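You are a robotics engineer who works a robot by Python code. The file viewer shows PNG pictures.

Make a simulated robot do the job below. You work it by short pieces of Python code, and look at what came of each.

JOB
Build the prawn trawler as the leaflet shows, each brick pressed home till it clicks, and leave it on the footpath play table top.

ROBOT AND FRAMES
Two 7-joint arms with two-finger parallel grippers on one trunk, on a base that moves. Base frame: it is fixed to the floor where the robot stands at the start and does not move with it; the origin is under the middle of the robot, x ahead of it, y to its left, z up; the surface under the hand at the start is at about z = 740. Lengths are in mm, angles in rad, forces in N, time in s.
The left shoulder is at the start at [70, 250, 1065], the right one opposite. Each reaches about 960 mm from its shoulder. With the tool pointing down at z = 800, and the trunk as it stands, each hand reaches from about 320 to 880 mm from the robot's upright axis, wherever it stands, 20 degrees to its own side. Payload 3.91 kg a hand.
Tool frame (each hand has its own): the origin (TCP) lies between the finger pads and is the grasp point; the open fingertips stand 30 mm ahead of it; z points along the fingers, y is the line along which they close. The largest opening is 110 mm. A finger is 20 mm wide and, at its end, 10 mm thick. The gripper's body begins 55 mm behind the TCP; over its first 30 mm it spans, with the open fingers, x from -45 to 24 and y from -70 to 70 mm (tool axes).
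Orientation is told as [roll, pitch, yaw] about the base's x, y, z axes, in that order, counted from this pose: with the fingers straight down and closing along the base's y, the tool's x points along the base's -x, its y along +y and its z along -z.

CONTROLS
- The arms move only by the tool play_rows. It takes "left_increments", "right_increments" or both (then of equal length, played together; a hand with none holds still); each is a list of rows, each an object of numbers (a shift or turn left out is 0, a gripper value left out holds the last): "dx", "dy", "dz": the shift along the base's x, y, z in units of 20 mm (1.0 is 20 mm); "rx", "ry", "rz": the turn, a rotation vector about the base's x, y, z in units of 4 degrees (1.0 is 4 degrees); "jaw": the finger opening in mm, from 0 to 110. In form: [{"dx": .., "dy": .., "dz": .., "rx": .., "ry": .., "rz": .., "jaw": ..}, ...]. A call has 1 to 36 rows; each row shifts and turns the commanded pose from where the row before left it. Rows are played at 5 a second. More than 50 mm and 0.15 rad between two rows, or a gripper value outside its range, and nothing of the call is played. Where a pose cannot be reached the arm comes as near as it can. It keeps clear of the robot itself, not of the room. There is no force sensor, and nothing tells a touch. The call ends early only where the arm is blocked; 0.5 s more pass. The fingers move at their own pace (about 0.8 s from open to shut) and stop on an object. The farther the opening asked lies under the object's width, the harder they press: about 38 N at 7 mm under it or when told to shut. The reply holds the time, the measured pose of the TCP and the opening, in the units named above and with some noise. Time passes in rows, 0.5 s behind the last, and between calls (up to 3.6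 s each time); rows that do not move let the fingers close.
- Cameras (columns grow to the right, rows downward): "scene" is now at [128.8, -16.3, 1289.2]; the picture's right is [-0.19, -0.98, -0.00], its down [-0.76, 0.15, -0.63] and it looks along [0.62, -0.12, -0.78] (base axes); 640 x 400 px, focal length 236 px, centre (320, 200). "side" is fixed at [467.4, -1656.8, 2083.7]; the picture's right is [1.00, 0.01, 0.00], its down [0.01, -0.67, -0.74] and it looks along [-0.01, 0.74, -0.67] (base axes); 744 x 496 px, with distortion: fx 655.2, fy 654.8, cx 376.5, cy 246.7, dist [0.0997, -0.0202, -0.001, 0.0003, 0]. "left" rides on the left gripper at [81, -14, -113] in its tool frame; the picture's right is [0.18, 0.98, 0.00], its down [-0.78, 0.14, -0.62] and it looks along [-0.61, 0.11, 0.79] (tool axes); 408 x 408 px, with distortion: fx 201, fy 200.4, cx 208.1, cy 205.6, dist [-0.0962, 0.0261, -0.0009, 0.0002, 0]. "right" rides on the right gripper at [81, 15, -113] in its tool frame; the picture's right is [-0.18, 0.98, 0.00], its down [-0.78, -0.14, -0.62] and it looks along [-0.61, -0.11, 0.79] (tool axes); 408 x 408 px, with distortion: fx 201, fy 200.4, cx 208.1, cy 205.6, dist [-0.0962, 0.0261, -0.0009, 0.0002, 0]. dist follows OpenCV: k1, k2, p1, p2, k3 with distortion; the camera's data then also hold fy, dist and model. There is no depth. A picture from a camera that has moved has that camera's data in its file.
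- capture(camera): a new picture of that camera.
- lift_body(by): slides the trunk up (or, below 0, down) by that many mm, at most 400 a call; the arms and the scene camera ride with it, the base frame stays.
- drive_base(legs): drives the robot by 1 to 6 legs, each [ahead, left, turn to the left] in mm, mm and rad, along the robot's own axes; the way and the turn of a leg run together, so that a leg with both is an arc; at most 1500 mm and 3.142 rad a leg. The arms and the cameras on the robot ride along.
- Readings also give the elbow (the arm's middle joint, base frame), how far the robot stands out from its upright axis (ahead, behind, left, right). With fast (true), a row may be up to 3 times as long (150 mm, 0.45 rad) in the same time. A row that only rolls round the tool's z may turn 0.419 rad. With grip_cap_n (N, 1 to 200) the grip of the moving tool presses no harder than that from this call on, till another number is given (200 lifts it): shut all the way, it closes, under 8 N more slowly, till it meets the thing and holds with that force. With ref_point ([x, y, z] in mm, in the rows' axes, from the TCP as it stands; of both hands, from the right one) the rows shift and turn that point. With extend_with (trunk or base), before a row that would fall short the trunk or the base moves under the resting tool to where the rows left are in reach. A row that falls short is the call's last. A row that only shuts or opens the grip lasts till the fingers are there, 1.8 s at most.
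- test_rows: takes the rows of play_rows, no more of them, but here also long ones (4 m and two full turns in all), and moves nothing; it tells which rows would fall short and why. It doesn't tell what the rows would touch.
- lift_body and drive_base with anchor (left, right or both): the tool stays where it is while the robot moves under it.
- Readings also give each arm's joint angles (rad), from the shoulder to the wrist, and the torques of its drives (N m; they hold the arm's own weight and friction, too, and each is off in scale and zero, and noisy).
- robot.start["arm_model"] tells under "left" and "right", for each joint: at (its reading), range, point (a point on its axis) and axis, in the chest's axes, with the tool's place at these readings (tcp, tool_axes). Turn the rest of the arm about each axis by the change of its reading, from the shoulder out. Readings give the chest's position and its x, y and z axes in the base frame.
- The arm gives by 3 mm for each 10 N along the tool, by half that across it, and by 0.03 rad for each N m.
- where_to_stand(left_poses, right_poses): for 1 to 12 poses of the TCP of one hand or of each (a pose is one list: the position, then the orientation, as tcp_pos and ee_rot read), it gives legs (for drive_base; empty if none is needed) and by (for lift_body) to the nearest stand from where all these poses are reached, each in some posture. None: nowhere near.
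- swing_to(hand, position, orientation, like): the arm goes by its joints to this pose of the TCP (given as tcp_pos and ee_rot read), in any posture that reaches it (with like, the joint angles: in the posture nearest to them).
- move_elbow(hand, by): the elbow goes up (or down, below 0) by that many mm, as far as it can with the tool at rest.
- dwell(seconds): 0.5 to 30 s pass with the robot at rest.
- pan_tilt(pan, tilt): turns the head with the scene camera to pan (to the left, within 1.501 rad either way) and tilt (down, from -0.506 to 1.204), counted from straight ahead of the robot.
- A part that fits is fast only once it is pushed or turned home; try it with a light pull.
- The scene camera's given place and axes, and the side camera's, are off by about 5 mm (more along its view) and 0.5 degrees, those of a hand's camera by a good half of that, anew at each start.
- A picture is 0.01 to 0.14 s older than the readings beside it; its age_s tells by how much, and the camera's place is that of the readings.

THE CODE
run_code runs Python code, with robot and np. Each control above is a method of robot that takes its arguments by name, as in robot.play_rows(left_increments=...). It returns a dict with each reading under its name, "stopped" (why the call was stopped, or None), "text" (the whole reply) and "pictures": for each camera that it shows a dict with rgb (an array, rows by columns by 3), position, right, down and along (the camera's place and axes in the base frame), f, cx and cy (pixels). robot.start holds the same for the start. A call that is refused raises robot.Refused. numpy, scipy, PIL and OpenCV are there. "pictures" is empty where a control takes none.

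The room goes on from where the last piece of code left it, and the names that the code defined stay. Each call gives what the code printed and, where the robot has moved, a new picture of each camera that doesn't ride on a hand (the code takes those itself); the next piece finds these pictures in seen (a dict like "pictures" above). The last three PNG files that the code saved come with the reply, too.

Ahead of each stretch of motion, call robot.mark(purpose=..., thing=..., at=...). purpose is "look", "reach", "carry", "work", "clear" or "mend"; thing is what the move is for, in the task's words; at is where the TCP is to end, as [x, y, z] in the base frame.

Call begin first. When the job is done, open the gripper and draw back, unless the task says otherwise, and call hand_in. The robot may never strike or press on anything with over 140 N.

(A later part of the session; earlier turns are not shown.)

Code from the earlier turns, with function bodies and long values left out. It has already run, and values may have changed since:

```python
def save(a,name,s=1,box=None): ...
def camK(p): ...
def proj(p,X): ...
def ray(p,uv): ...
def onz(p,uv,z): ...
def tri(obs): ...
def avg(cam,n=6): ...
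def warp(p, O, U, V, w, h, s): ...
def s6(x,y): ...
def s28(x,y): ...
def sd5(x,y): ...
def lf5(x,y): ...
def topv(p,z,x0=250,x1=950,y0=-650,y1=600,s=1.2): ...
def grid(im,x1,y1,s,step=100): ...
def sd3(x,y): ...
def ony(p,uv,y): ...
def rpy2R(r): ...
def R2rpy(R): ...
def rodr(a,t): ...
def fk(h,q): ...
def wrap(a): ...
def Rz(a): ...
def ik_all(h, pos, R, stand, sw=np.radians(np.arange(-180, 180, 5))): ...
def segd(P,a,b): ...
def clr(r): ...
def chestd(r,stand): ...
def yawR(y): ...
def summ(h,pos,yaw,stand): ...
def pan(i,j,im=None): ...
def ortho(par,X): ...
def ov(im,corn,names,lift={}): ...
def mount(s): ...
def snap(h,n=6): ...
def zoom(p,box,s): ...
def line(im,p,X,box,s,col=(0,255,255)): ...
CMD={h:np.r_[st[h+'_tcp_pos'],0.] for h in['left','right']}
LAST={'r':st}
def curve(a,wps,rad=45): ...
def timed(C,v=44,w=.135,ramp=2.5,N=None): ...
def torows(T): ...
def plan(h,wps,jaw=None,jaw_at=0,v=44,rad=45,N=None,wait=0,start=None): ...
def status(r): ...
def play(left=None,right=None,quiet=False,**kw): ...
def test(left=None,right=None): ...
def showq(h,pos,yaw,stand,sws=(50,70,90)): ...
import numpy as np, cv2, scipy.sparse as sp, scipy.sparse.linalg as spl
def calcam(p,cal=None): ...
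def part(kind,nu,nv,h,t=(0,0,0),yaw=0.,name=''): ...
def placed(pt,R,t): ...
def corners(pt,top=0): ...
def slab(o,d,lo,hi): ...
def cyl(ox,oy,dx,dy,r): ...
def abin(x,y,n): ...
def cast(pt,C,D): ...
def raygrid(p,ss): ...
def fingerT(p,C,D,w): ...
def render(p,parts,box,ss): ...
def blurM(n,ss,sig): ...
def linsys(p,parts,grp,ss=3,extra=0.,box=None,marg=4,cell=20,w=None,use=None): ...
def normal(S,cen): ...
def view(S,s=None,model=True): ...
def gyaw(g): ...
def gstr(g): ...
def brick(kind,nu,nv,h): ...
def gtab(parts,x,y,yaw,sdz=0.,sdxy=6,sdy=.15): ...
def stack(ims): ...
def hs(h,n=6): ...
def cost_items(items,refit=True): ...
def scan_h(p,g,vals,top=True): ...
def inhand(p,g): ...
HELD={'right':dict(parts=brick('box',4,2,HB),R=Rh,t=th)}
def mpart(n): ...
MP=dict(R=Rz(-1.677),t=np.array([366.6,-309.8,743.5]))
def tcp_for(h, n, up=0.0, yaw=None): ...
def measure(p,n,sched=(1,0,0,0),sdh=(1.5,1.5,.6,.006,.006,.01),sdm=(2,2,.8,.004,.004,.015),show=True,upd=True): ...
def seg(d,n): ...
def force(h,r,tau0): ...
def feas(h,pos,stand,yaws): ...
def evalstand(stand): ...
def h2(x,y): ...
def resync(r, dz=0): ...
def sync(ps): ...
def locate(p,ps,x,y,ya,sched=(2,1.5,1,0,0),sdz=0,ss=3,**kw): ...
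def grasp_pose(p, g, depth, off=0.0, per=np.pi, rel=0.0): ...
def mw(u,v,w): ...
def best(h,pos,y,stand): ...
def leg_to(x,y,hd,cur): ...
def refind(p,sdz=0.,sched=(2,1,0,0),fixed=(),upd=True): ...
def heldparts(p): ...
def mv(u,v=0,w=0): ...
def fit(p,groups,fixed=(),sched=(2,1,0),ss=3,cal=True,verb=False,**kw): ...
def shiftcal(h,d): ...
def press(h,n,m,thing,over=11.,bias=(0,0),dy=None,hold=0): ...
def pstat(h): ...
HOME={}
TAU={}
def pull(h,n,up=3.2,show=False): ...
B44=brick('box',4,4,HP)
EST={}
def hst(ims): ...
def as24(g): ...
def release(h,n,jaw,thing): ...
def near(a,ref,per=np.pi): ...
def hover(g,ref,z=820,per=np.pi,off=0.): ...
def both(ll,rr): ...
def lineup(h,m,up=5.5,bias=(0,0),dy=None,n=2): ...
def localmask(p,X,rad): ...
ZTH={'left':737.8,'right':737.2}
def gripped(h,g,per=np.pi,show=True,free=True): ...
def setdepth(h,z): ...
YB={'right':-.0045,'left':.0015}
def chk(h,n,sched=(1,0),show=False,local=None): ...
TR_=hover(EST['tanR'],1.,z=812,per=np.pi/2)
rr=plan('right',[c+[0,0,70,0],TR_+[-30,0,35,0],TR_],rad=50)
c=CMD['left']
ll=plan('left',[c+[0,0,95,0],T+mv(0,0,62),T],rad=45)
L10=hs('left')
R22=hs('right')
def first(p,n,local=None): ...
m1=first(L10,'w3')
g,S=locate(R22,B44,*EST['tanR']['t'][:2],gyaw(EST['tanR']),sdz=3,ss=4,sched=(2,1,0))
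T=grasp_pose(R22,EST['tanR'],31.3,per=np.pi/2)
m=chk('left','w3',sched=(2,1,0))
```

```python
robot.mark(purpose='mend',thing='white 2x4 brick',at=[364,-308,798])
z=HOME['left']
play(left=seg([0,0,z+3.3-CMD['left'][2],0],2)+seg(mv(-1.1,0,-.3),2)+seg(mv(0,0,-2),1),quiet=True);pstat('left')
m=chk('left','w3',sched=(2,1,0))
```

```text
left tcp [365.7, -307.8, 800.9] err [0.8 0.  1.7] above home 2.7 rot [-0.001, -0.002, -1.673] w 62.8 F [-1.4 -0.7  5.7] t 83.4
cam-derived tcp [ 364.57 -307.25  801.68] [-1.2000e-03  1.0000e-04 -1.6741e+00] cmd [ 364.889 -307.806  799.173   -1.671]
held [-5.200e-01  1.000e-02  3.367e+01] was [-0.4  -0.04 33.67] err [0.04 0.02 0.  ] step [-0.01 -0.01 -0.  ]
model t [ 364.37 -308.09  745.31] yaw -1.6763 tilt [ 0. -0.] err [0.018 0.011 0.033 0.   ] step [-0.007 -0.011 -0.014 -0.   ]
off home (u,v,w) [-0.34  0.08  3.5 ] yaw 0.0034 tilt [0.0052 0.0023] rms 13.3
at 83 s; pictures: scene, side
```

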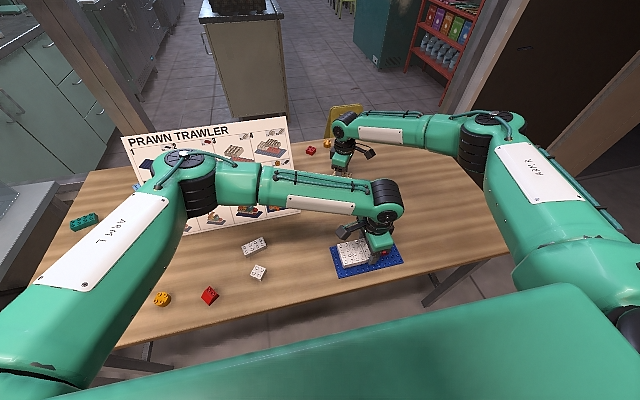

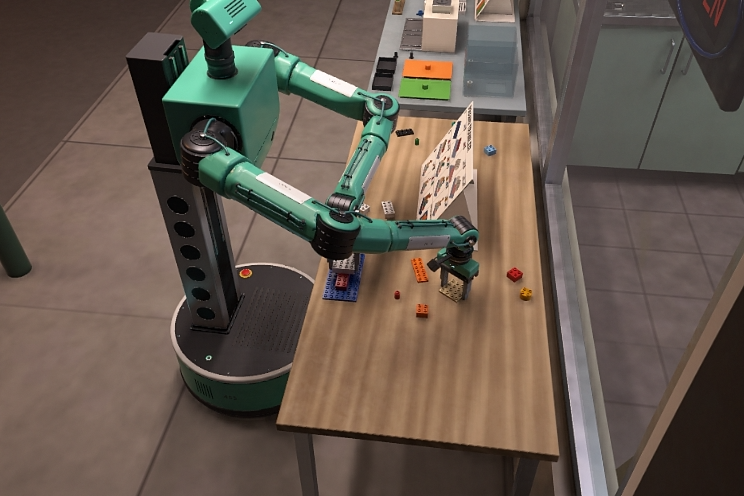

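```python
robot.mark(purpose='work',thing='white 2x4 brick',at=[364,-308,798])
play(left=seg([0,0,-10,0],3),quiet=True);pstat('left')
m=chk('left','w3',sched=(2,1,0))
```

```text
left tcp [365.0, -307.8, 797.2] err [0.1 0.  8. ] above home -1.0 rot [0.001, -0.002, -1.673] w 62.8 F [-1.5  3.3 22.9] t 84.2
cam-derived tcp [ 364.65 -308.79  798.43] [-9.0000e-04 -3.0000e-03 -1.6718e+00] cmd [ 364.889 -307.806  789.173   -1.671]
held [-0.5   0.04 33.67] was [-0.4  -0.04 33.67] err [0.04 0.03 0.  ] step [-0.02  0.01  0.  ]
model t [ 364.49 -309.72  745.34] yaw -1.6738 tilt [ 0. -0.] err [0.017 0.01  0.03  0.   ] step [-0.015 -0.007 -0.015 -0.   ]
off home (u,v,w) [-0.34  0.08  0.22] yaw 0.0034 tilt [0.0021 0.002 ] rms 12.9
at 84 s; pictures: scene, side
```

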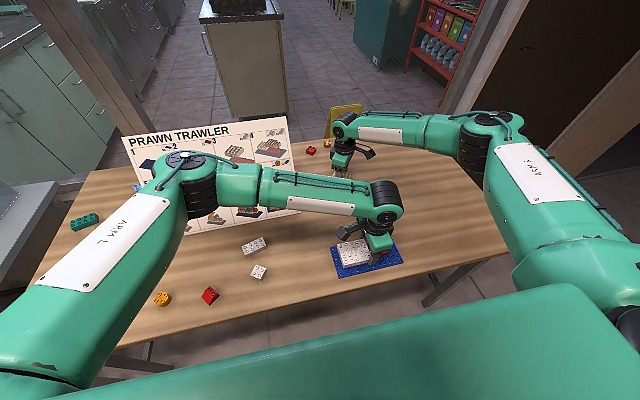

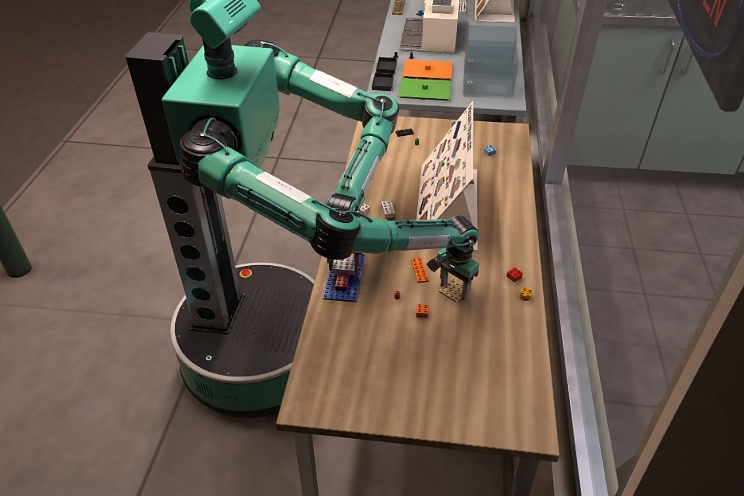

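```python
m=pull('left','w3',up=3)
assert m['rel'][2]<0.9 and m['gm']['t'][2]>746
release('left','w3',86,'white 2x4 brick')
c=CMD['left'];T=hover(EST['whB'],-2.6);print(T)
robot.mark(purpose='reach',thing='white 2x4 brick',at=[float(T[0]),float(T[1]),773])
both(plan('left',[c+[0,0,50,0],T+[0,0,25,0],T],rad=35),None)
def look(h,k,ss=4):
    p=hs(h);g0=EST[k];g,S=locate(p,g0['parts'],*g0['t'][:2],gyaw(g0),sdz=3,ss=ss,sched=(3,2,1,0));EST[k]=g;save(view(S),'b.png');return p
L11=look('left','whB')
```

```text
left tcp [364.7, -307.7, 801.4] err [-0.2  0.1  0.2] above home 3.2 rot [0.001, -0.001, -1.673] w 62.8 F [ 0.1 -1.3 -2.4] t 85.2
cam-derived tcp [ 363.84 -308.13  800.39] [ 2.0000e-04  1.4000e-03 -1.6753e+00] cmd [ 364.889 -307.806  801.173   -1.671]
held [-0.51  0.04 33.67] was [-0.4  -0.04 33.67] err [0.04 0.03 0.  ] step [-0.01 -0.    0.  ]
model t [ 363.73 -308.81  747.14] yaw -1.6775 tilt [-0.0004 -0.005 ] err [0.025 0.015 0.042 0.   ] step [-0.005 -0.001 -0.014 -0.   ]
off home (u,v,w) [-0.33  0.08  0.38] yaw 0.0038 tilt [0.0015 0.0009] rms 13.2
[491.73077255  -9.71313145 820.          -2.96025251]
every row is in reach 14 0
left tcp [494.2, -8.1, 819.9] err [ 2.5  1.6 -0.1] rot [0.003, -0.005, -2.956] w 85.7 q [ 1.51  0.59 -1.89  1.98  1.38 -1.26 -1.39] elb [ 475.  348. 1122.]
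right tcp [679.8, -365.5, 769.4] err [ 1.1 -0.6  0. ] rot [0.0, 0.003, 0.831] w 62.7 q [ 1.42  0.46 -1.85  1.1   1.6  -1.21 -0.32] elb [ 363. -514. 1089.]
t 90.0 chest [-0.3, -45.3, 1152.4] base [-0.8, -42.9, -0.141] stopped None
cam-derived tcp [493.1   -7.92 819.64] [ 0.0058 -0.0044 -2.9566] cmd [491.731  -9.713 820.     -2.96 ]
t [493.84 -12.15 737.24] yaw 0.1833 tilt [0. 0.] err [0.099 0.055 0.213 0.001] step [ 0.002  0.001  0.005 -0.   ] rms 13.0
at 90 s; pictures: scene, side, b.png
```

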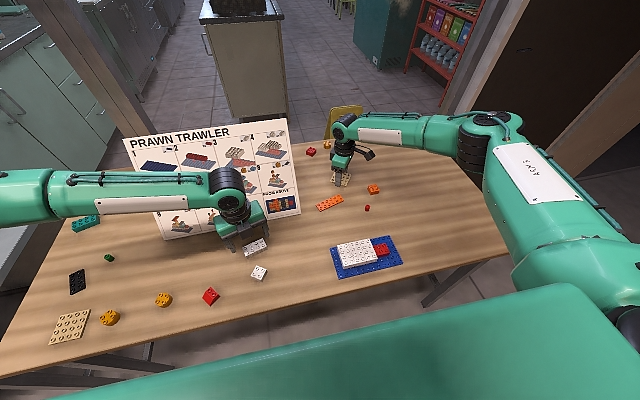

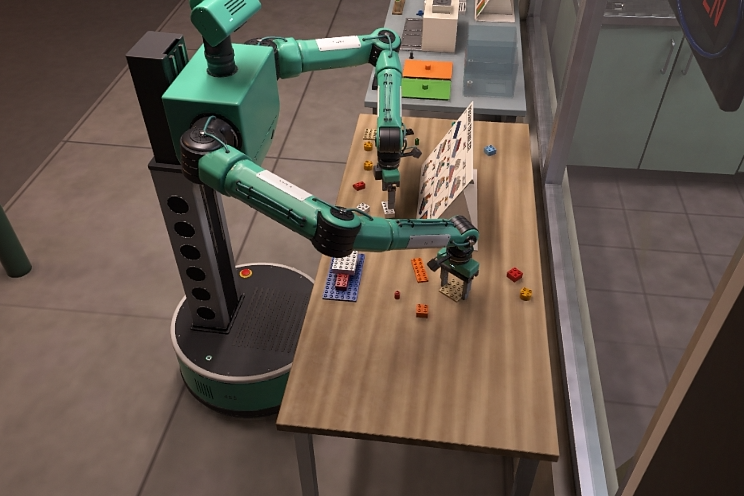

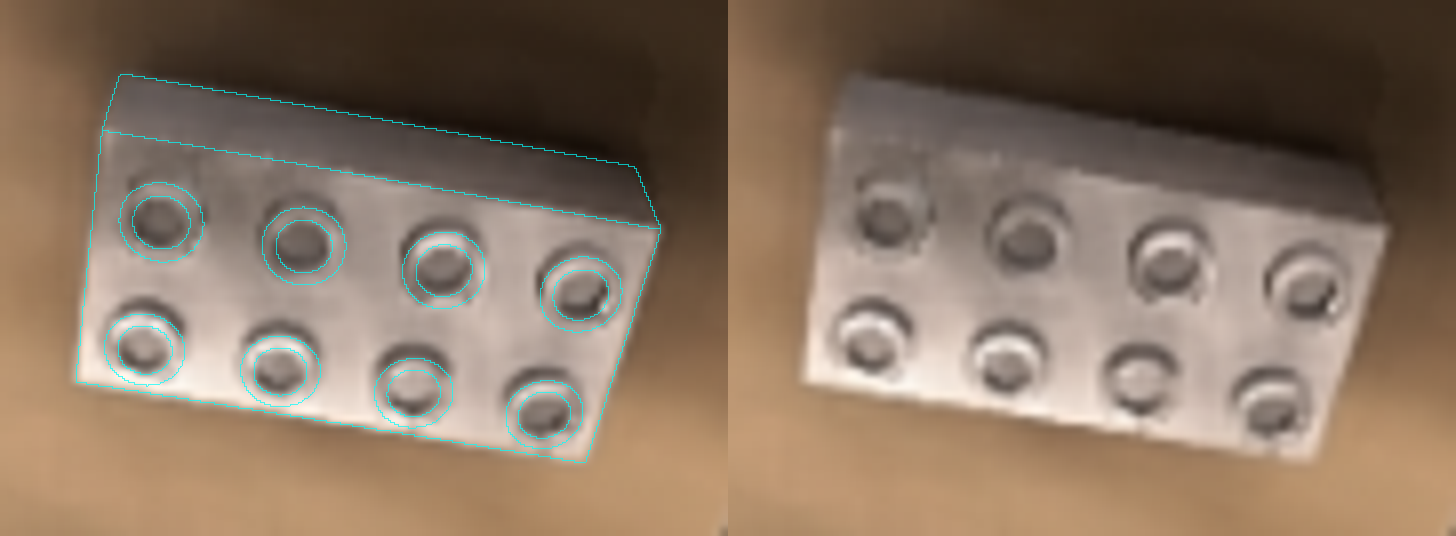

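```python
def grasp_pose(p,g,depth,off=0.,per=np.pi,ref=None,z=None):
    h=p['h'];cy=R2rpy(p['R'])[2];ya=near(gyaw(g),cy if ref is None else ref,per)
    t=g['t']+(p['rd'][0]-p['tcp'])/2
    t[2]=ZTH[h]
    tg=t-yawR(ya)@np.array([off,0,depth])
    return np.r_[tg,ya]
def pick(h,p,k,depth,off=0.,per=np.pi,wexp=None,other=None,v=25,settle=0):
    T=grasp_pose(p,EST[k],depth,off,per);print(T)
    TAU[h]=np.array(LAST['r'][h+'_joint torques']);HOME[h]=T[2]
    kw={h:plan(h,[T],v=v)+[dict(dx=0.)]*settle+[dict(jaw=0.)]}
    if other: kw['left' if h=='right' else 'right']=other
    play(**kw,quiet=True);pstat(h)
    w=LAST['r'][h+'_width'];assert abs(w-(wexp or EST[k]['parts'][0]['nv']*16-1.4))<1.5,w
    return gripped(h,EST[k],per=per)
def carry(h,n,thing,lift,ref,du=4.,dv=0.,other=None,over=45,wait=0,mid=None):
    c=CMD[h];T=tcp_for(h,n,10,yaw=ref)+mv(du,dv);print('hover',T)
    w=[np.r_[c[:2],lift,c[3]]]+(mid or [])+[np.r_[T[:2],max(lift,T[2]+over),T[3]],T]
    robot.mark(purpose='carry',thing=thing,at=[float(x) for x in tcp_for(h,n,0,yaw=ref)[:3]])
    rows=plan(h,w,rad=32,wait=wait)
    both(*((rows,other) if h=='left' else (other,rows)))
    p=hs(h);m=first(p,n);m['p']=p;return m
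L12=pick('left',L11,'whB',36)
m1=carry('left','w4','white 2x4 brick',850,-1.67,over=50)
```

```text
[494.39476496 -12.23655529 773.8         -2.95833493]
left tcp [494.4, -12.5, 773.3] err [ 0.  -0.3 -0.5] above home -0.5 rot [0.005, -0.009, -2.959] w 62.7 F [ 1.5 -1.7 -1.6] t 92.3
cam-derived tcp [495.02 -12.53 773.17] [ 0.0057 -0.0085 -2.9574] cmd [494.395 -12.237 773.8    -2.958]
in hand [-2.22  0.   36.21] kinematic depth 35.44 yaw -3.1412 t [492.57 -13.2  736.98] yaw 0.1846 tilt [0. 0.] err [0.141 0.066 0.21  0.002] step [ 0.011  0.013  0.023 -0.   ] rms 13.3
hover [ 360.13218079 -342.39109872  808.71037577   -1.67787642]
every row is in reach 15 0
left tcp [360.4, -340.7, 807.9] err [ 0.3  1.7 -0.8] rot [0.004, -0.002, -1.683] w 62.7 q [ 1.37 -0.27 -1.78  1.43  1.39 -1.39  0.21] elb [ 451.   11. 1067.]
right tcp [679.6, -368.0, 769.7] err [ 0.9 -3.1  0.3] rot [0.0, 0.003, 0.831] w 62.7 q [ 1.43  0.46 -1.85  1.1   1.6  -1.21 -0.32] elb [ 364. -517. 1093.]
t 96.4 chest [0.5, -46.9, 1151.3] base [-0.8, -42.9, -0.141] stopped None
cam-derived tcp [ 360.57 -339.85  807.65] [ 0.0023 -0.0026 -1.6834] cmd [ 360.132 -342.391  808.71    -1.678]
held [-1.770e+00  1.000e-02  3.597e+01] was [-2.22  0.   36.21] err [0.05 0.16 0.25] step [ 0.   -0.01 -0.01]
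model t [ 365.46 -307.08  744.29] yaw -1.6760 tilt [ 0. -0.] err [0.013 0.007 0.025 0.   ] step [0.    0.    0.001 0.   ]
off home (u,v,w) [ 2.97 -1.34  8.19] yaw -0.0052 tilt [0.0059 0.0033] rms 14.7
depths: kin 35.44 pick 36.21 hover 35.97
at 96 s; pictures: scene, side, g.png, m.png
```

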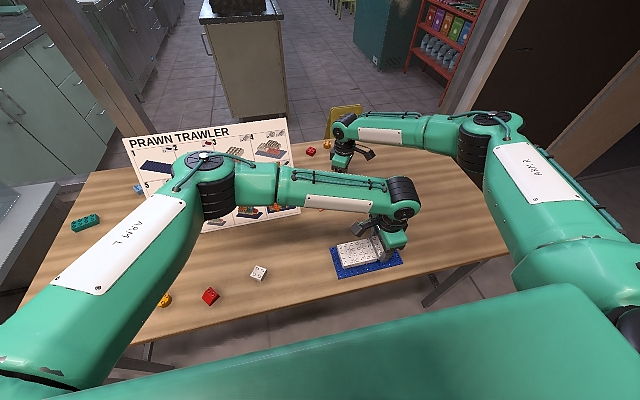

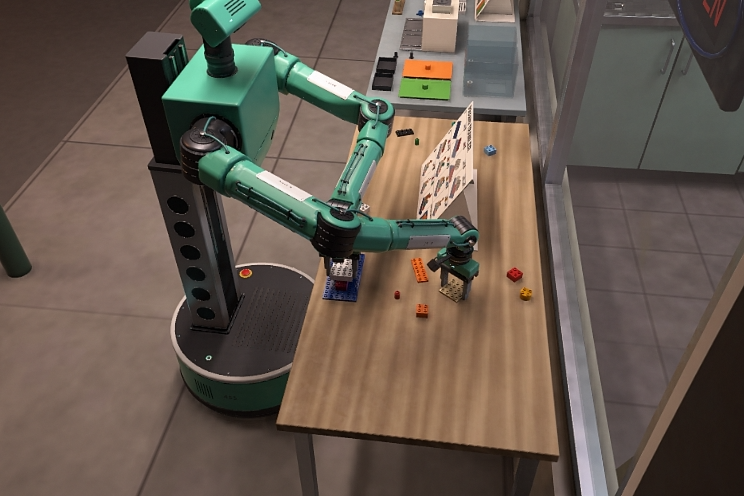

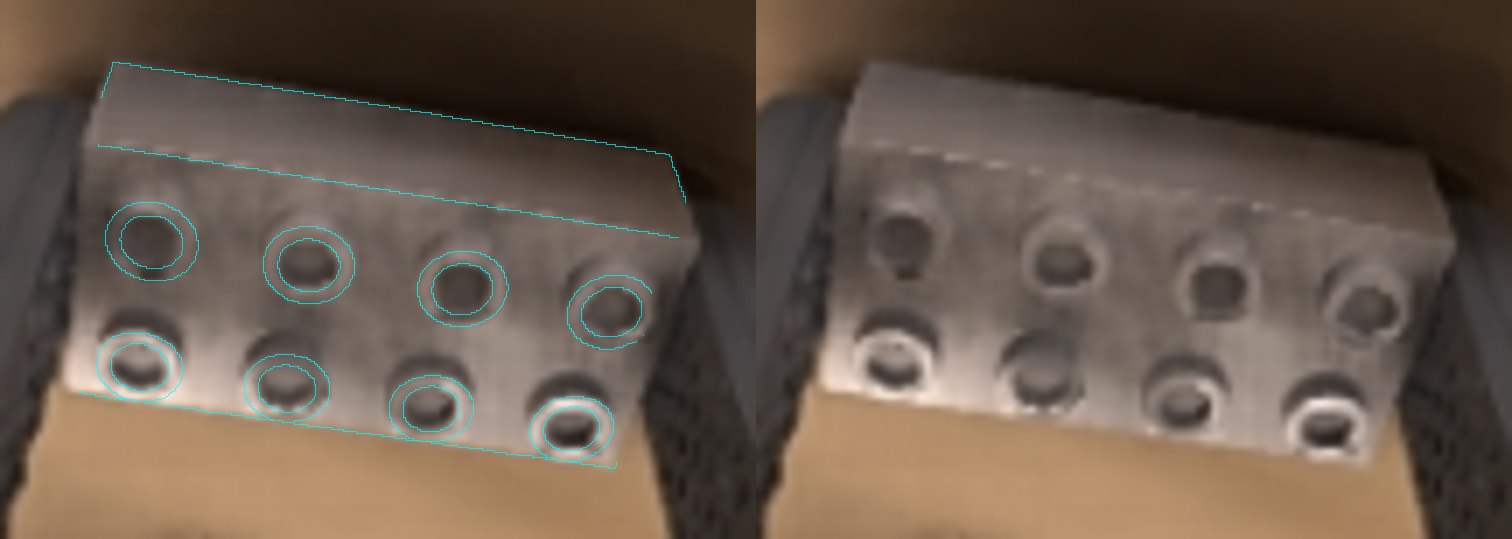

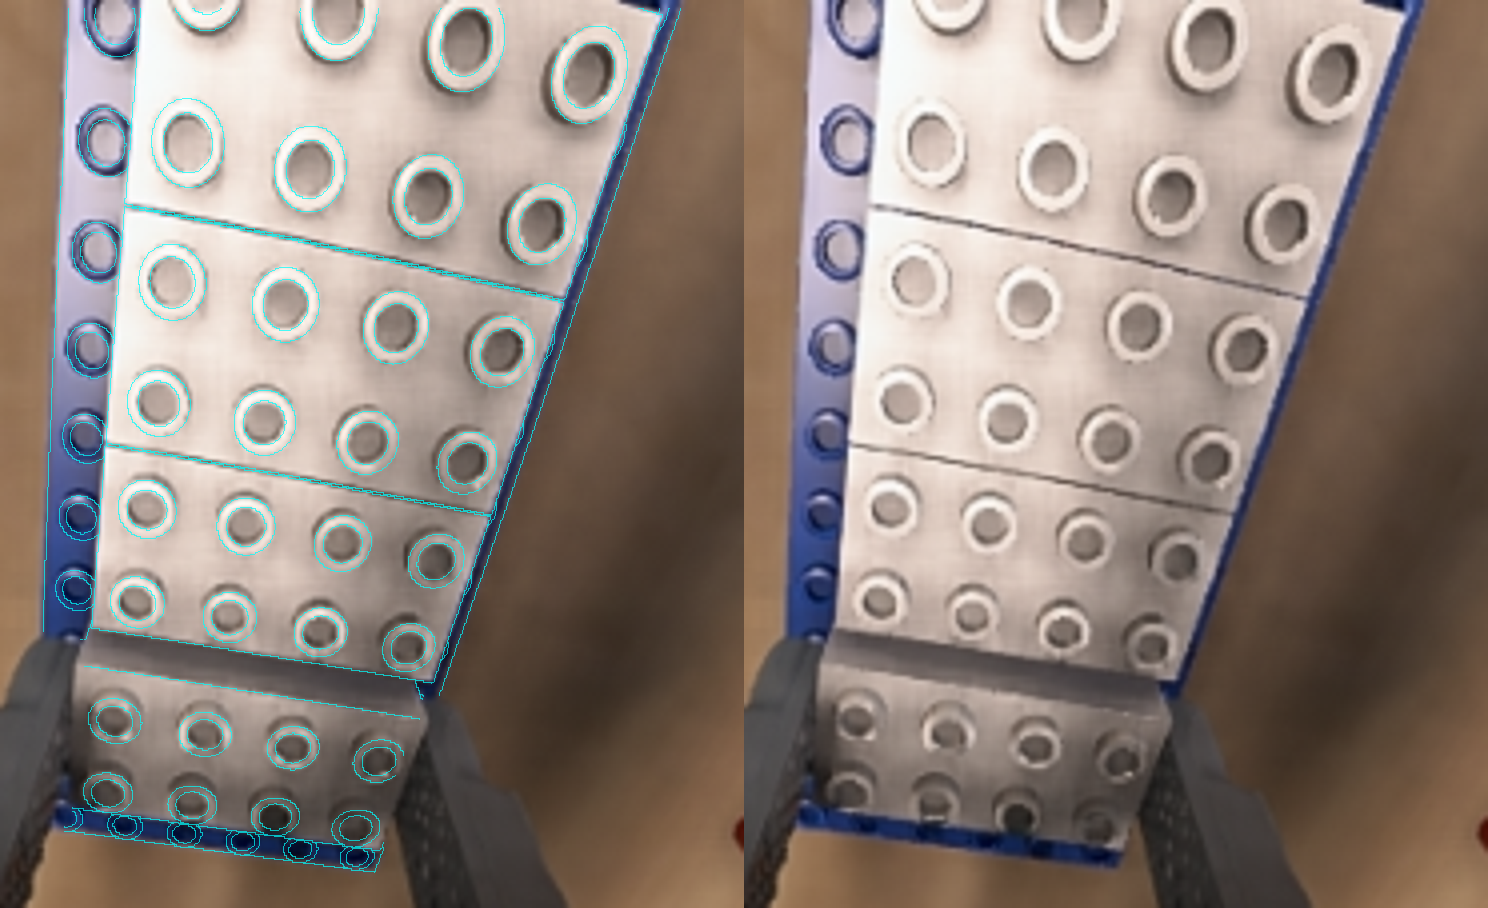

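```python
YB['left']=.003
def stage2(h,n,m1,z=None,ub=.7,up=5.2,other=None,dy=None,local=None,vb=.1):
    H=HELD[h];z0=H['z_hov'];H['R'],H['t']=inhand(m1['p'],m1['gh'])
    rel=m1['rel'].copy()
    if z is not None:
        t0=H['t'].copy();setdepth(h,z);rel=rel+m1['gm']['R'].T@m1['p']['R']@(H['t']-t0)
    kw={h:lineup(h,dict(m1,rel=rel),up=up,bias=(ub,vb),dy=(m1['dy']-YB[h]) if dy is None else dy,n=2)}
    if other: kw['left' if h=='right' else 'right']=other
    play(**kw,quiet=True)
    return chk(h,n,sched=(2,1,0),local=local)
def slidepress(h,n,m,thing,over=9.,u_end=-1.1,vb=.1,dy=0.,w1=3.1,w2=1.8,local=None):
    rel=m['rel'];HOME[h]=CMD[h][2]-rel[2]
    robot.mark(purpose='work',thing=thing,at=[float(x) for x in CMD[h][:3]+mv(-rel[0],-rel[1],-rel[2])[:3]])
    du=u_end-rel[0]
    rows=seg(mv(du*.1,vb-rel[1],w1-rel[2])+[0,0,0,-dy],1)+seg(mv(du*.9,0,w2-w1),3)+seg([0,0,-w2,0],1)+seg([0,0,-over,0],3)
    TAU[h]=np.array(LAST['r'][h+'_joint torques'])
    play(**{h:rows},quiet=True);pstat(h)
    return chk(h,n,sched=(2,1,0),local=local)
m=stage2('left','w4',m1,z=36.2)
```

```text
cam-derived tcp [ 361.98 -338.65  805.13] [ 1.6000e-03 -1.3000e-03 -1.6764e+00] cmd [ 361.797 -340.135  805.948   -1.67 ]
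held [-1.87e+00  3.00e-02  3.62e+01] was [-1.92  0.04 36.2 ] err [0.05 0.03 0.  ] step [-0.01 -0.02 -0.  ]
model t [ 364.36 -308.03  744.22] yaw -1.6778 tilt [ 0. -0.] err [0.012 0.007 0.025 0.   ] step [-0.     0.007  0.021  0.   ]
off home (u,v,w) [0.63 0.99 5.51] yaw 0.0031 tilt [0.0072 0.004 ] rms 15.1
at 97 s; pictures: scene, side
```

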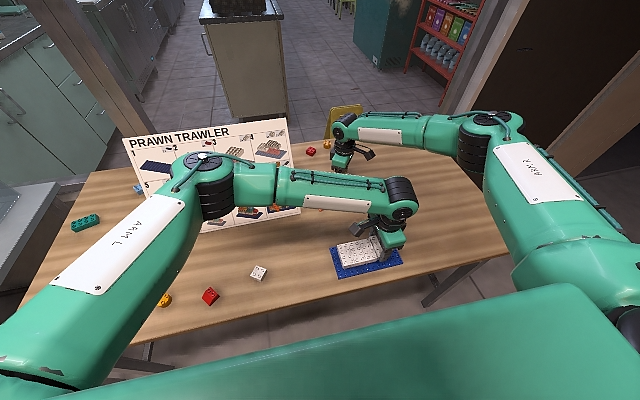

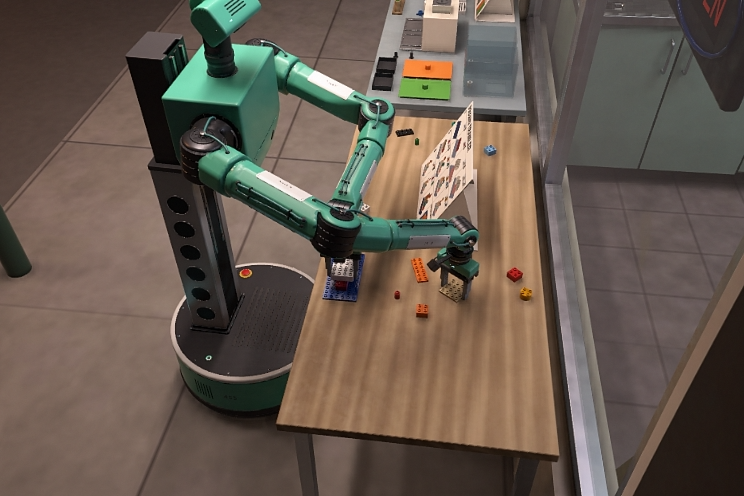

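```python
def land(h,n,m,thing,u_end=-1.0,vb=.1,dy=0.,w1=3.4,w2=1.5,gain=.85,local=None):
    rel=m['rel'];HOME[h]=CMD[h][2]-rel[2]
    robot.mark(purpose='work',thing=thing,at=[float(x) for x in CMD[h][:3]+mv(-rel[0],-rel[1],-rel[2])[:3]])
    du=u_end-rel[0]
    rows=seg(mv(du*.1,(vb-rel[1])*gain,w1-rel[2])+[0,0,0,-dy],1)+seg(mv(du*.9,0,w2-w1),3)
    TAU[h]=np.array(LAST['r'][h+'_joint torques'])
    play(**{h:rows},quiet=True);pstat(h)
    return chk(h,n,sched=(2,1,0),local=local)
def push(h,n,over=9.,local=None,show=False):
    play(**{h:seg([0,0,HOME[h]-over-CMD[h][2],0],3)},quiet=True);pstat(h)
    return chk(h,n,sched=(2,1,0),local=local,show=show)
m=land('left','w4',m,'white 2x4 brick')
```

```text
left tcp [362.1, -338.6, 802.9] err [ 0.9 -0.2  1. ] above home 2.5 rot [0.002, -0.002, -1.674] w 62.7 F [ 1.2 -1.   4.3] t 98.1
cam-derived tcp [ 361.08 -337.55  802.03] [ 0.0039 -0.0021 -1.6732] cmd [ 361.216 -338.437  801.942   -1.67 ]
held [-1.94e+00  2.00e-02  3.62e+01] was [-1.92  0.04 36.2 ] err [0.05 0.03 0.  ] step [-0.01 -0.02 -0.  ]
model t [ 364.35 -307.5   744.08] yaw -1.6776 tilt [-0. -0.] err [0.012 0.006 0.023 0.   ] step [-0.001  0.011  0.021  0.   ]
off home (u,v,w) [0.25 0.12 2.56] yaw 0.0050 tilt [0.0063 0.0018] rms 14.6
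at 98 s; pictures: scene, side
```

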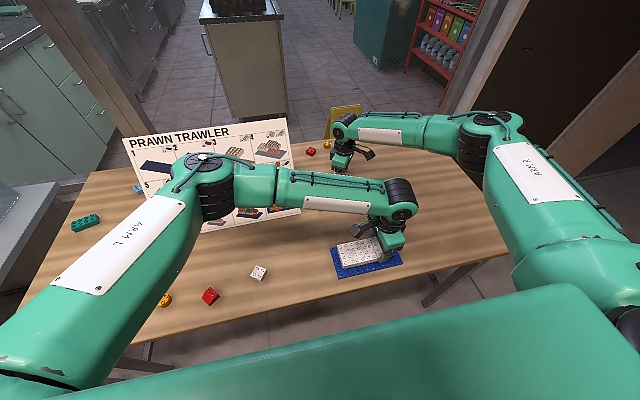

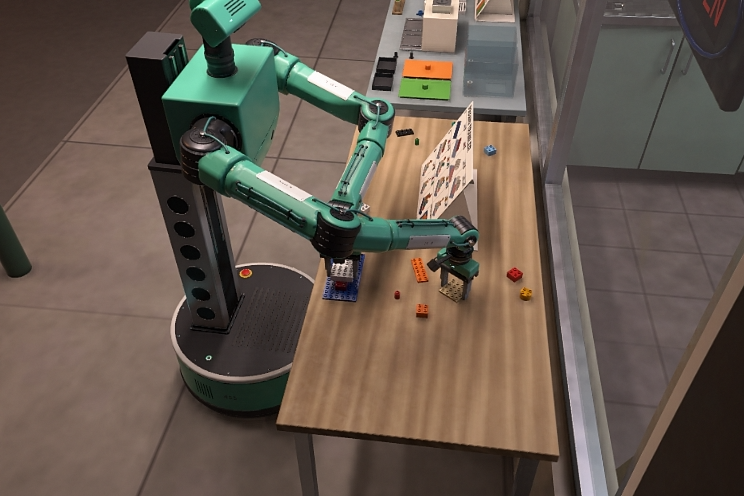

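```python
m=push('left','w4')
assert m['rel'][2]<0.8
m=pull('left','w4',up=3)
for h,obs,z in(('right',[(326,235),(373,343),(1161,103),(1158,228)],33.0),('left',[(283,92),(283,215),(1124,234),(1073,338)],32.3)):
    p=calcam(globals()['F0'+h]);C,v=ray(p,(np.array(obs)+.5)/6-.5+[90,140]);o=p['R'].T@(C-p['tcp']);d=v@p['R']
    print(h,(o+d*((z-o[2])/d[:,2])[:,None]).round(1))
```

```text
left tcp [361.2, -337.8, 798.9] err [-0.   0.6  7.5] above home -1.5 rot [0.002, -0.005, -1.673] w 62.7 F [ 0.9  1.  23.5] t 98.9
cam-derived tcp [ 360.04 -338.18  799.6 ] [ 0.003  -0.0068 -1.6754] cmd [ 361.216 -338.437  791.442   -1.67 ]
held [-1.99  0.05 36.2 ] was [-1.92  0.04 36.2 ] err [0.04 0.04 0.  ] step [-0.01  0.   -0.  ]
model t [ 363.4  -308.28  744.95] yaw -1.6795 tilt [-0. -0.] err [0.011 0.006 0.021 0.   ] step [-0.001  0.001  0.002 -0.   ]
off home (u,v,w) [ 0.33  0.08 -0.74] yaw 0.0054 tilt [0.0016 0.0027] rms 14.3
left tcp [360.9, -337.2, 803.1] err [-0.3  1.2 -0.3] above home 2.7 rot [0.002, -0.003, -1.674] w 62.7 F [ 0.9 -0.7 -2. ] t 99.8
cam-derived tcp [ 361.   -338.2   801.74] [ 0.0025 -0.0026 -1.676 ] cmd [ 361.216 -338.437  803.442   -1.67 ]
held [-1.98e+00  3.00e-02  3.62e+01] was [-1.92  0.04 36.2 ] err [0.04 0.04 0.  ] step [-0.01  0.    0.  ]
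model t [ 364.36 -307.99  747.1 ] yaw -1.6797 tilt [ 0.0006 -0.0063] err [0.018 0.016 0.026 0.   ] step [-0.001  0.003  0.005  0.   ]
off home (u,v,w) [ 0.36  0.06 -0.55] yaw 0.0058 tilt [-0.0003  0.0018] rms 14.4
right [[  8.5 -56.3  33. ]
 [-10.2 -56.2  33. ]
 [  8.2  56.3  33. ]
 [-10.6  56.7  33. ]]
left [[ 10.5 -56.2  32.3]
 [ -7.7 -56.7  32.3]
 [ 10.1  56.3  32.3]
 [ -7.7  55.6  32.3]]
at 100 s; pictures: scene, side
```

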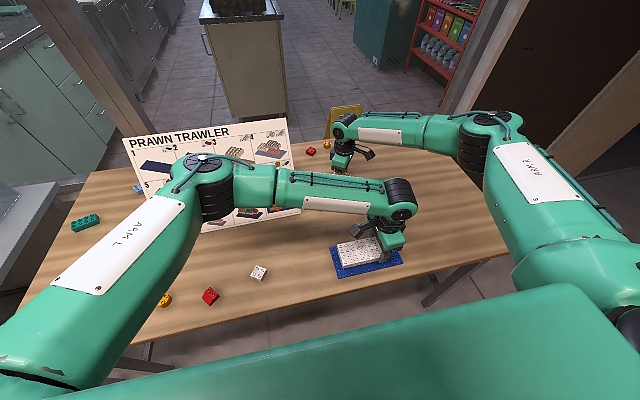

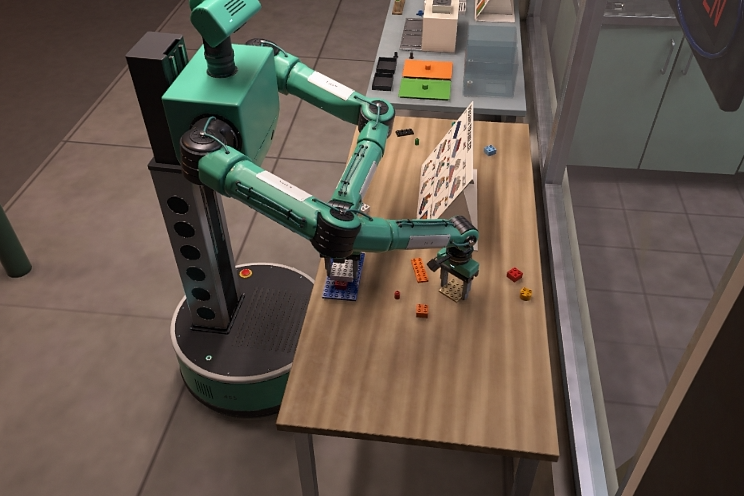

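```python
release('left','w4',80,'white 2x4 brick')
c=CMD['left'];T=hover(EST['wh22'],-1.9,per=np.pi/2);print(T)
robot.mark(purpose='reach',thing='white 2x2 brick',at=[float(T[0]),float(T[1]),773])
both(plan('left',[c+[0,0,50,0],T+[0,0,25,0],T],rad=35,jaw=56,jaw_at=4),None)
L13=look('left','wh22')
```

```text
[411.19552298  -7.07429079 820.          -2.27393527]
every row is in reach 12 0
left tcp [409.6, -7.8, 821.6] err [-1.6 -0.7  1.6] rot [0.005, -0.004, -2.272] w 55.8 q [ 1.48  0.58 -1.92  2.19  1.27 -1.29 -0.47] elb [ 471.  347. 1117.]
right tcp [679.0, -365.6, 771.2] err [ 0.3 -0.7  1.8] rot [0.0, 0.005, 0.831] w 62.7 q [ 1.42  0.46 -1.85  1.1   1.6  -1.2  -0.33] elb [ 364. -515. 1093.]
t 104.3 chest [-0.3, -44.6, 1155.1] base [-0.8, -42.9, -0.141] stopped None
cam-derived tcp [410.    -7.67 819.85] [ 0.0031 -0.0062 -2.2735] cmd [411.196  -7.074 820.     -2.274]
t [412.39  -9.69 736.61] yaw 0.8719 tilt [0. 0.] err [0.119 0.224 0.519 0.004] step [-0.004 -0.006 -0.014  0.   ] rms 10.6
at 104 s; pictures: scene, side, b.png
```

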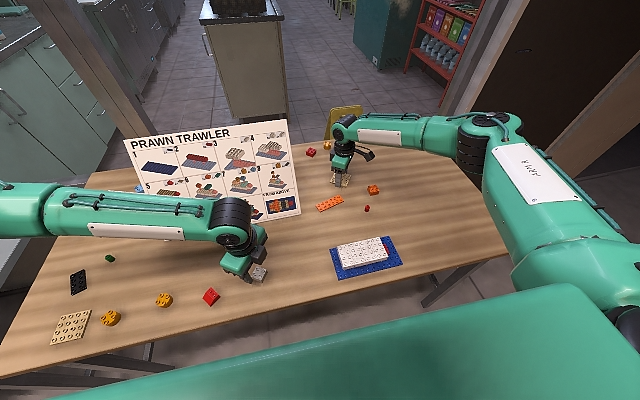

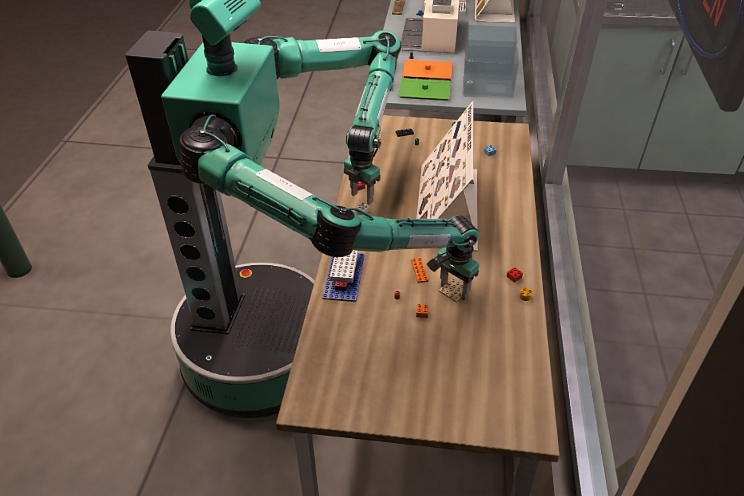

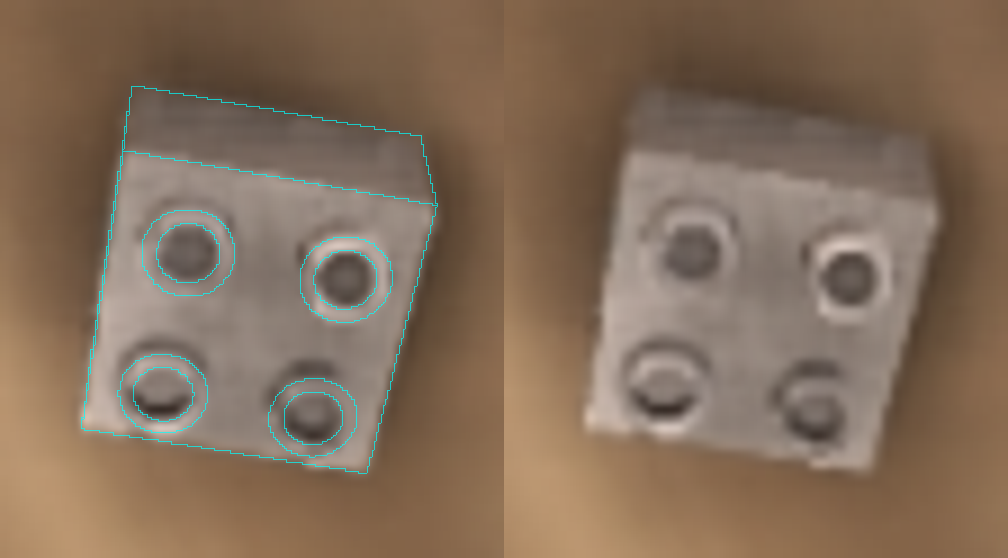

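```python
def toplane(p,g):
    h=p['h'];z=ZTH[h]+(p['tcp'][2]-p['rd'][0][2])/2;C=calcam(p)['position'];d=g['t']+[0,0,g['parts'][0]['h']]-C
    return dict(g,t=g['t']+d/d[2]*(z-g['t'][2]))
EST['wh22']=toplane(L13,EST['wh22']);print(EST['wh22']['t'])
L14=pick('left',L13,'wh22',36.5,off=-1.5,per=np.pi/2)
H=HELD['left'];print(H['t'])
```

```text
[412.46007196  -9.55438774 736.92477183]
[413.22638701  -8.46883331 774.3         -2.2696527 ]
left tcp [415.1, -9.4, 773.1] err [ 1.9 -0.9 -1.2] above home -1.2 rot [0.002, -0.008, -2.272] w 30.8 F [ 1.9 -1.3 -2.5] t 106.4
cam-derived tcp [413.09  -8.63 773.87] [ 5.0000e-04 -5.7000e-03 -2.2738e+00] cmd [413.226  -8.469 774.3    -2.27 ]
in hand [-3.680e+00  2.000e-02  3.883e+01] kinematic depth 35.69 yaw -3.1404 t [410.6  -11.63 735.06] yaw 0.8689 tilt [0. 0.] err [0.186 0.29  0.498 0.006] step [ 0.022 -0.003  0.014  0.001] rms 11.4
[-3.67758096e+00  2.05826546e-02  3.88306701e+01]
at 106 s; pictures: scene, side, g.png
```

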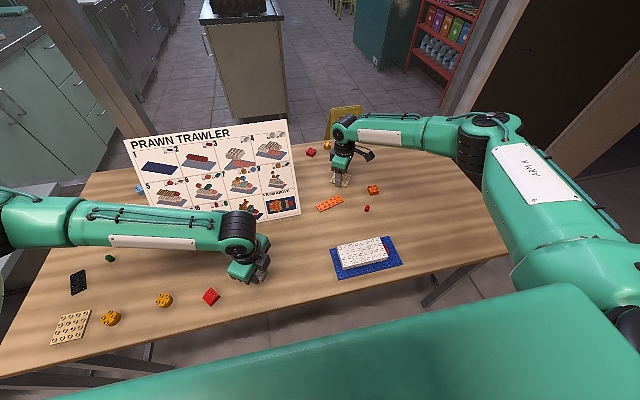

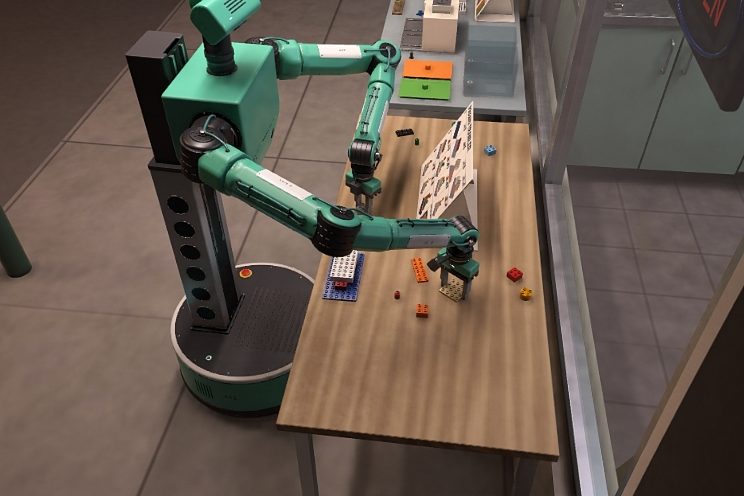

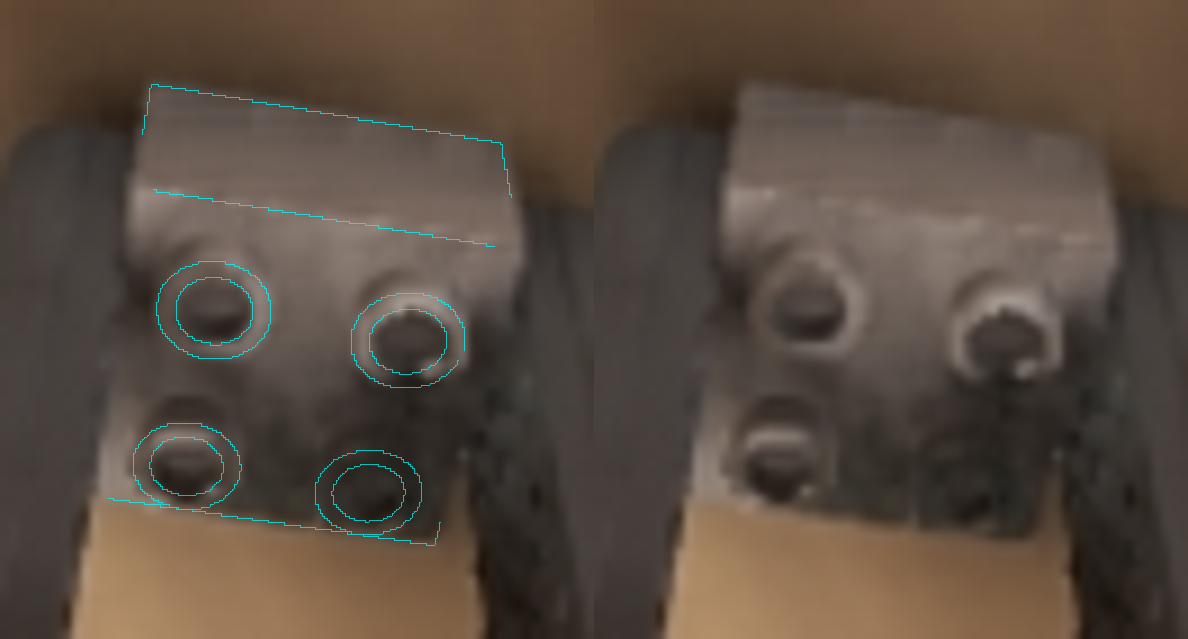

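```python
setdepth('left',35.5);print(HELD['left']['t'])
def first(p,n,free=None):
    H=HELD[p['h']];free=(H['parts'][0]['nu']*H['parts'][0]['nv']>4) if free is None else free
    m=measure(p,n,sched=(3,2,1,0),sdh=(1.5,1.5,2 if free else 0,0,0,.01),sdm=(3,3,1.5,0,0,.015),upd=False)
    H['z_hov']=inhand(p,m['gh'])[1][2];print('depths: kin %.2f pick %.2f hover %.2f'%(H.get('kin',0),H.get('z_pick',0),H['z_hov']))
    return m
c=CMD['right'];rr=plan('right',[c+[0,0,70,0],(560,-490,860,1.46)],rad=45)
m1=carry('left','w5','white 2x2 brick',850,-1.67,du=5,over=50,other=rr)
```

```text
[-1.48309231 -0.34222374 35.5       ]
hover [ 357.35943669 -375.1454592   808.           -1.68089961]
every row is in reach 14 9
left tcp [359.6, -373.7, 808.9] err [2.2 1.4 0.9] rot [0.001, 0.0, -1.684] w 30.8 q [ 1.36 -0.35 -1.78  1.31  1.41 -1.39  0.16] elb [ 437.  -16. 1065.]
right tcp [560.9, -492.7, 859.5] err [ 0.9 -2.7 -0.5] rot [0.003, 0.002, 1.459] w 62.7 q [ 1.59  0.92 -1.85  1.58  1.58 -1.31 -0.95] elb [ 239. -648. 1148.]
t 110.3 chest [-0.1, -48.4, 1149.1] base [-0.8, -42.9, -0.141] stopped None
cam-derived tcp [ 358.11 -374.43  808.31] [-7.0000e-04 -2.8000e-03 -1.6836e+00] cmd [ 357.359 -375.145  808.      -1.681]
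held [-1.38  0.33 35.5 ] was [-1.48 -0.34 35.5 ] err [0.07 0.05 0.  ] step [-0.02 -0.01  0.  ]
model t [ 363.46 -308.17  744.76] yaw -1.6736 tilt [ 0. -0.] err [0.008 0.007 0.027 0.   ] step [ 0.  0. -0.  0.]
off home (u,v,w) [3.94 1.77 8.86] yaw 0.0050 tilt [0.003  0.0012] rms 15.2
depths: kin 35.69 pick 38.83 hover 35.50
at 110 s; pictures: scene, side, m.png
```

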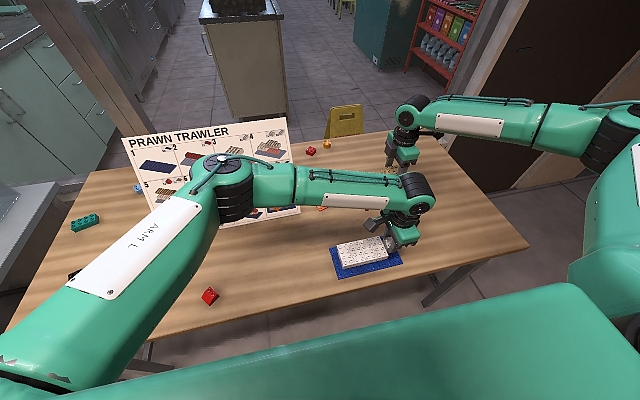

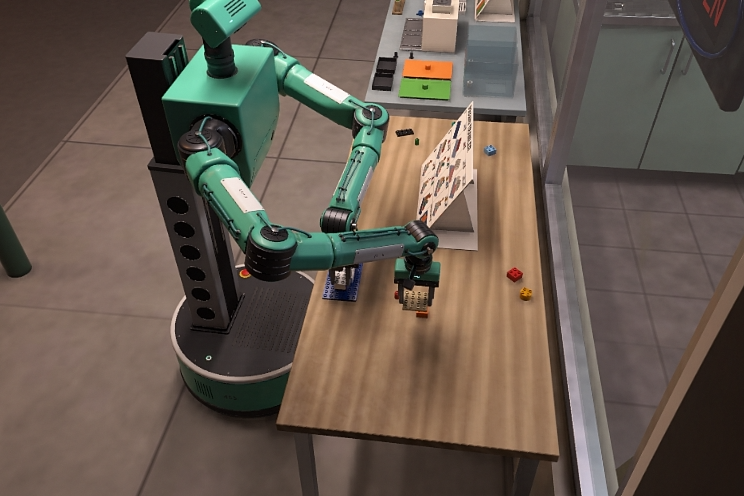

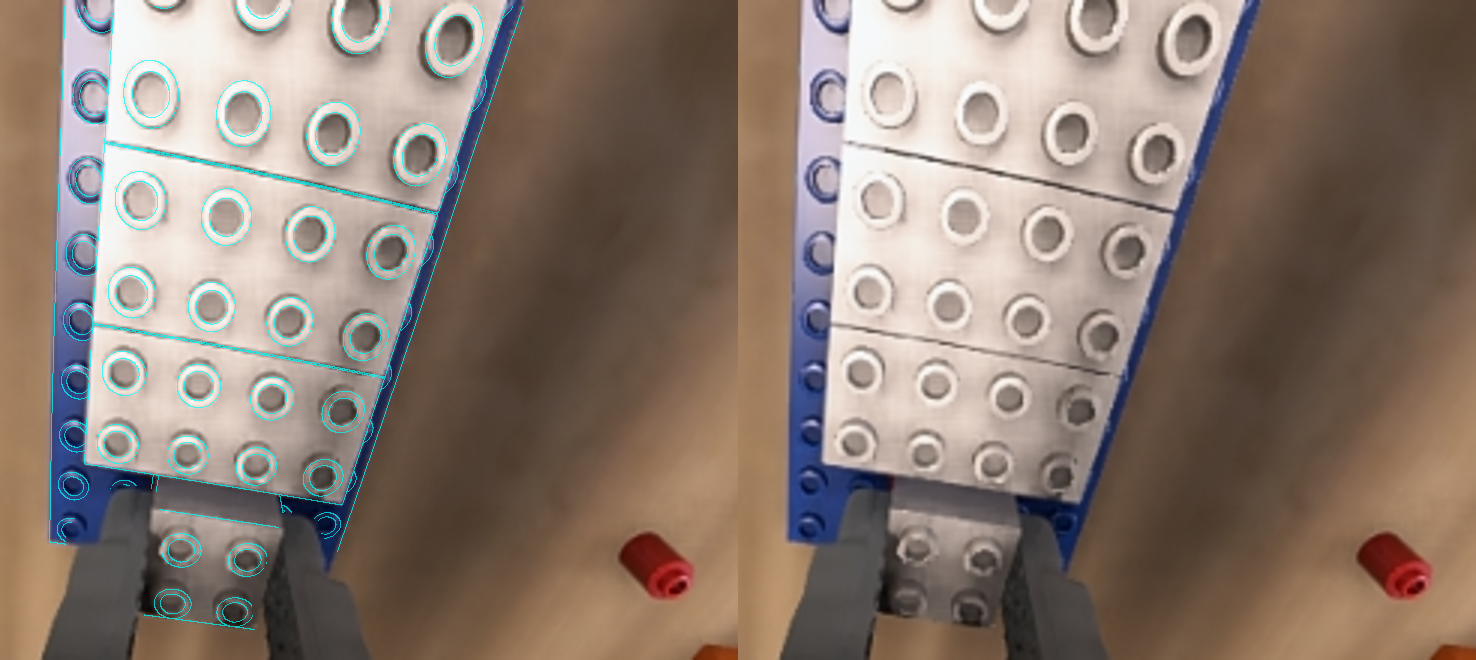

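```python
YC={'left':.03,'right':-.07}
def centre(h):
    H=HELD[h];H['t'][1]=YC[h];H['fixy']=True
def chk(h,n,sched=(1,0),show=False,local=None):
    p=hs(h);q=p if local is None else localmask(p,mw(*(mpart(n)['t']+[0,0,5])),local)
    sdh=(0,1.,0,0,0,.0) if HELD[h].get('fixy') else (1.,1.,0,0,0,.005)
    m=measure(q,n,sched=sched,sdh=sdh,sdm=(3,3,1.5,0,0,.015),upd=False,show=show);m['p']=p
    MP['t'][:2]=(MP['t'][:2]+m['gm']['t'][:2])/2;MP['R']=Rz((gyaw(MP)+gyaw(m['gm']))/2)
    return m
def first(p,n,free=None):
    H=HELD[p['h']];free=(H['parts'][0]['nu']*H['parts'][0]['nv']>4) if free is None else free
    m=measure(p,n,sched=(3,2,1,0),sdh=(0,1.5,0,0,0,0) if H.get('fixy') else (1.5,1.5,2 if free else 0,0,0,.01),sdm=(3,3,1.5,0,0,.015),upd=False)
    H['z_hov']=inhand(p,m['gh'])[1][2];print('depths: kin %.2f pick %.2f hover %.2f'%(H.get('kin',0),H.get('z_pick',0),H['z_hov']))
    return m
p=m1['p'];centre('left');m1=first(p,'w5');m1['p']=p
def lineup(h,m,up=5.5,bias=(0,0),dy=None,n=2,gv=.8):
    rel=m['rel'];return seg(np.r_[-(MP['R']@[rel[0]-bias[0],(rel[1]-bias[1])*gv,0])[:2],up-rel[2],-(m['dy'] if dy is None else dy)],n)
m=stage2('left','w5',m1,ub=1.0)
```

```text
held [-1.42e+00  2.00e-02  3.55e+01] was [-1.48e+00  3.00e-02  3.55e+01] err [0.   0.05 0.  ] step [ 0.   -0.01  0.  ]
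model t [ 363.46 -308.17  744.76] yaw -1.6736 tilt [ 0. -0.] err [0.008 0.007 0.027 0.   ] step [-0.     0.001  0.002 -0.   ]
off home (u,v,w) [3.98 1.46 8.86] yaw -0.0088 tilt [0.003  0.0012] rms 15.1
depths: kin 35.69 pick 38.83 hover 35.50
cam-derived tcp [ 357.78 -370.33  804.15] [-1.4000e-03  3.0000e-04 -1.6749e+00] cmd [ 356.602 -372.065  804.339   -1.669]
held [-1.38e+00  2.00e-02  3.55e+01] was [-1.42e+00  2.00e-02  3.55e+01] err [0.   0.04 0.  ] step [ 0.   -0.01  0.  ]
model t [ 364.24 -307.17  744.74] yaw -1.6740 tilt [ 0. -0.] err [0.008 0.006 0.025 0.   ] step [-0.001  0.006  0.015  0.   ]
off home (u,v,w) [0.87 0.04 4.71] yaw 0.0002 tilt [0.006  0.0019] rms 15.3
at 111 s; pictures: scene, side, m.png
```

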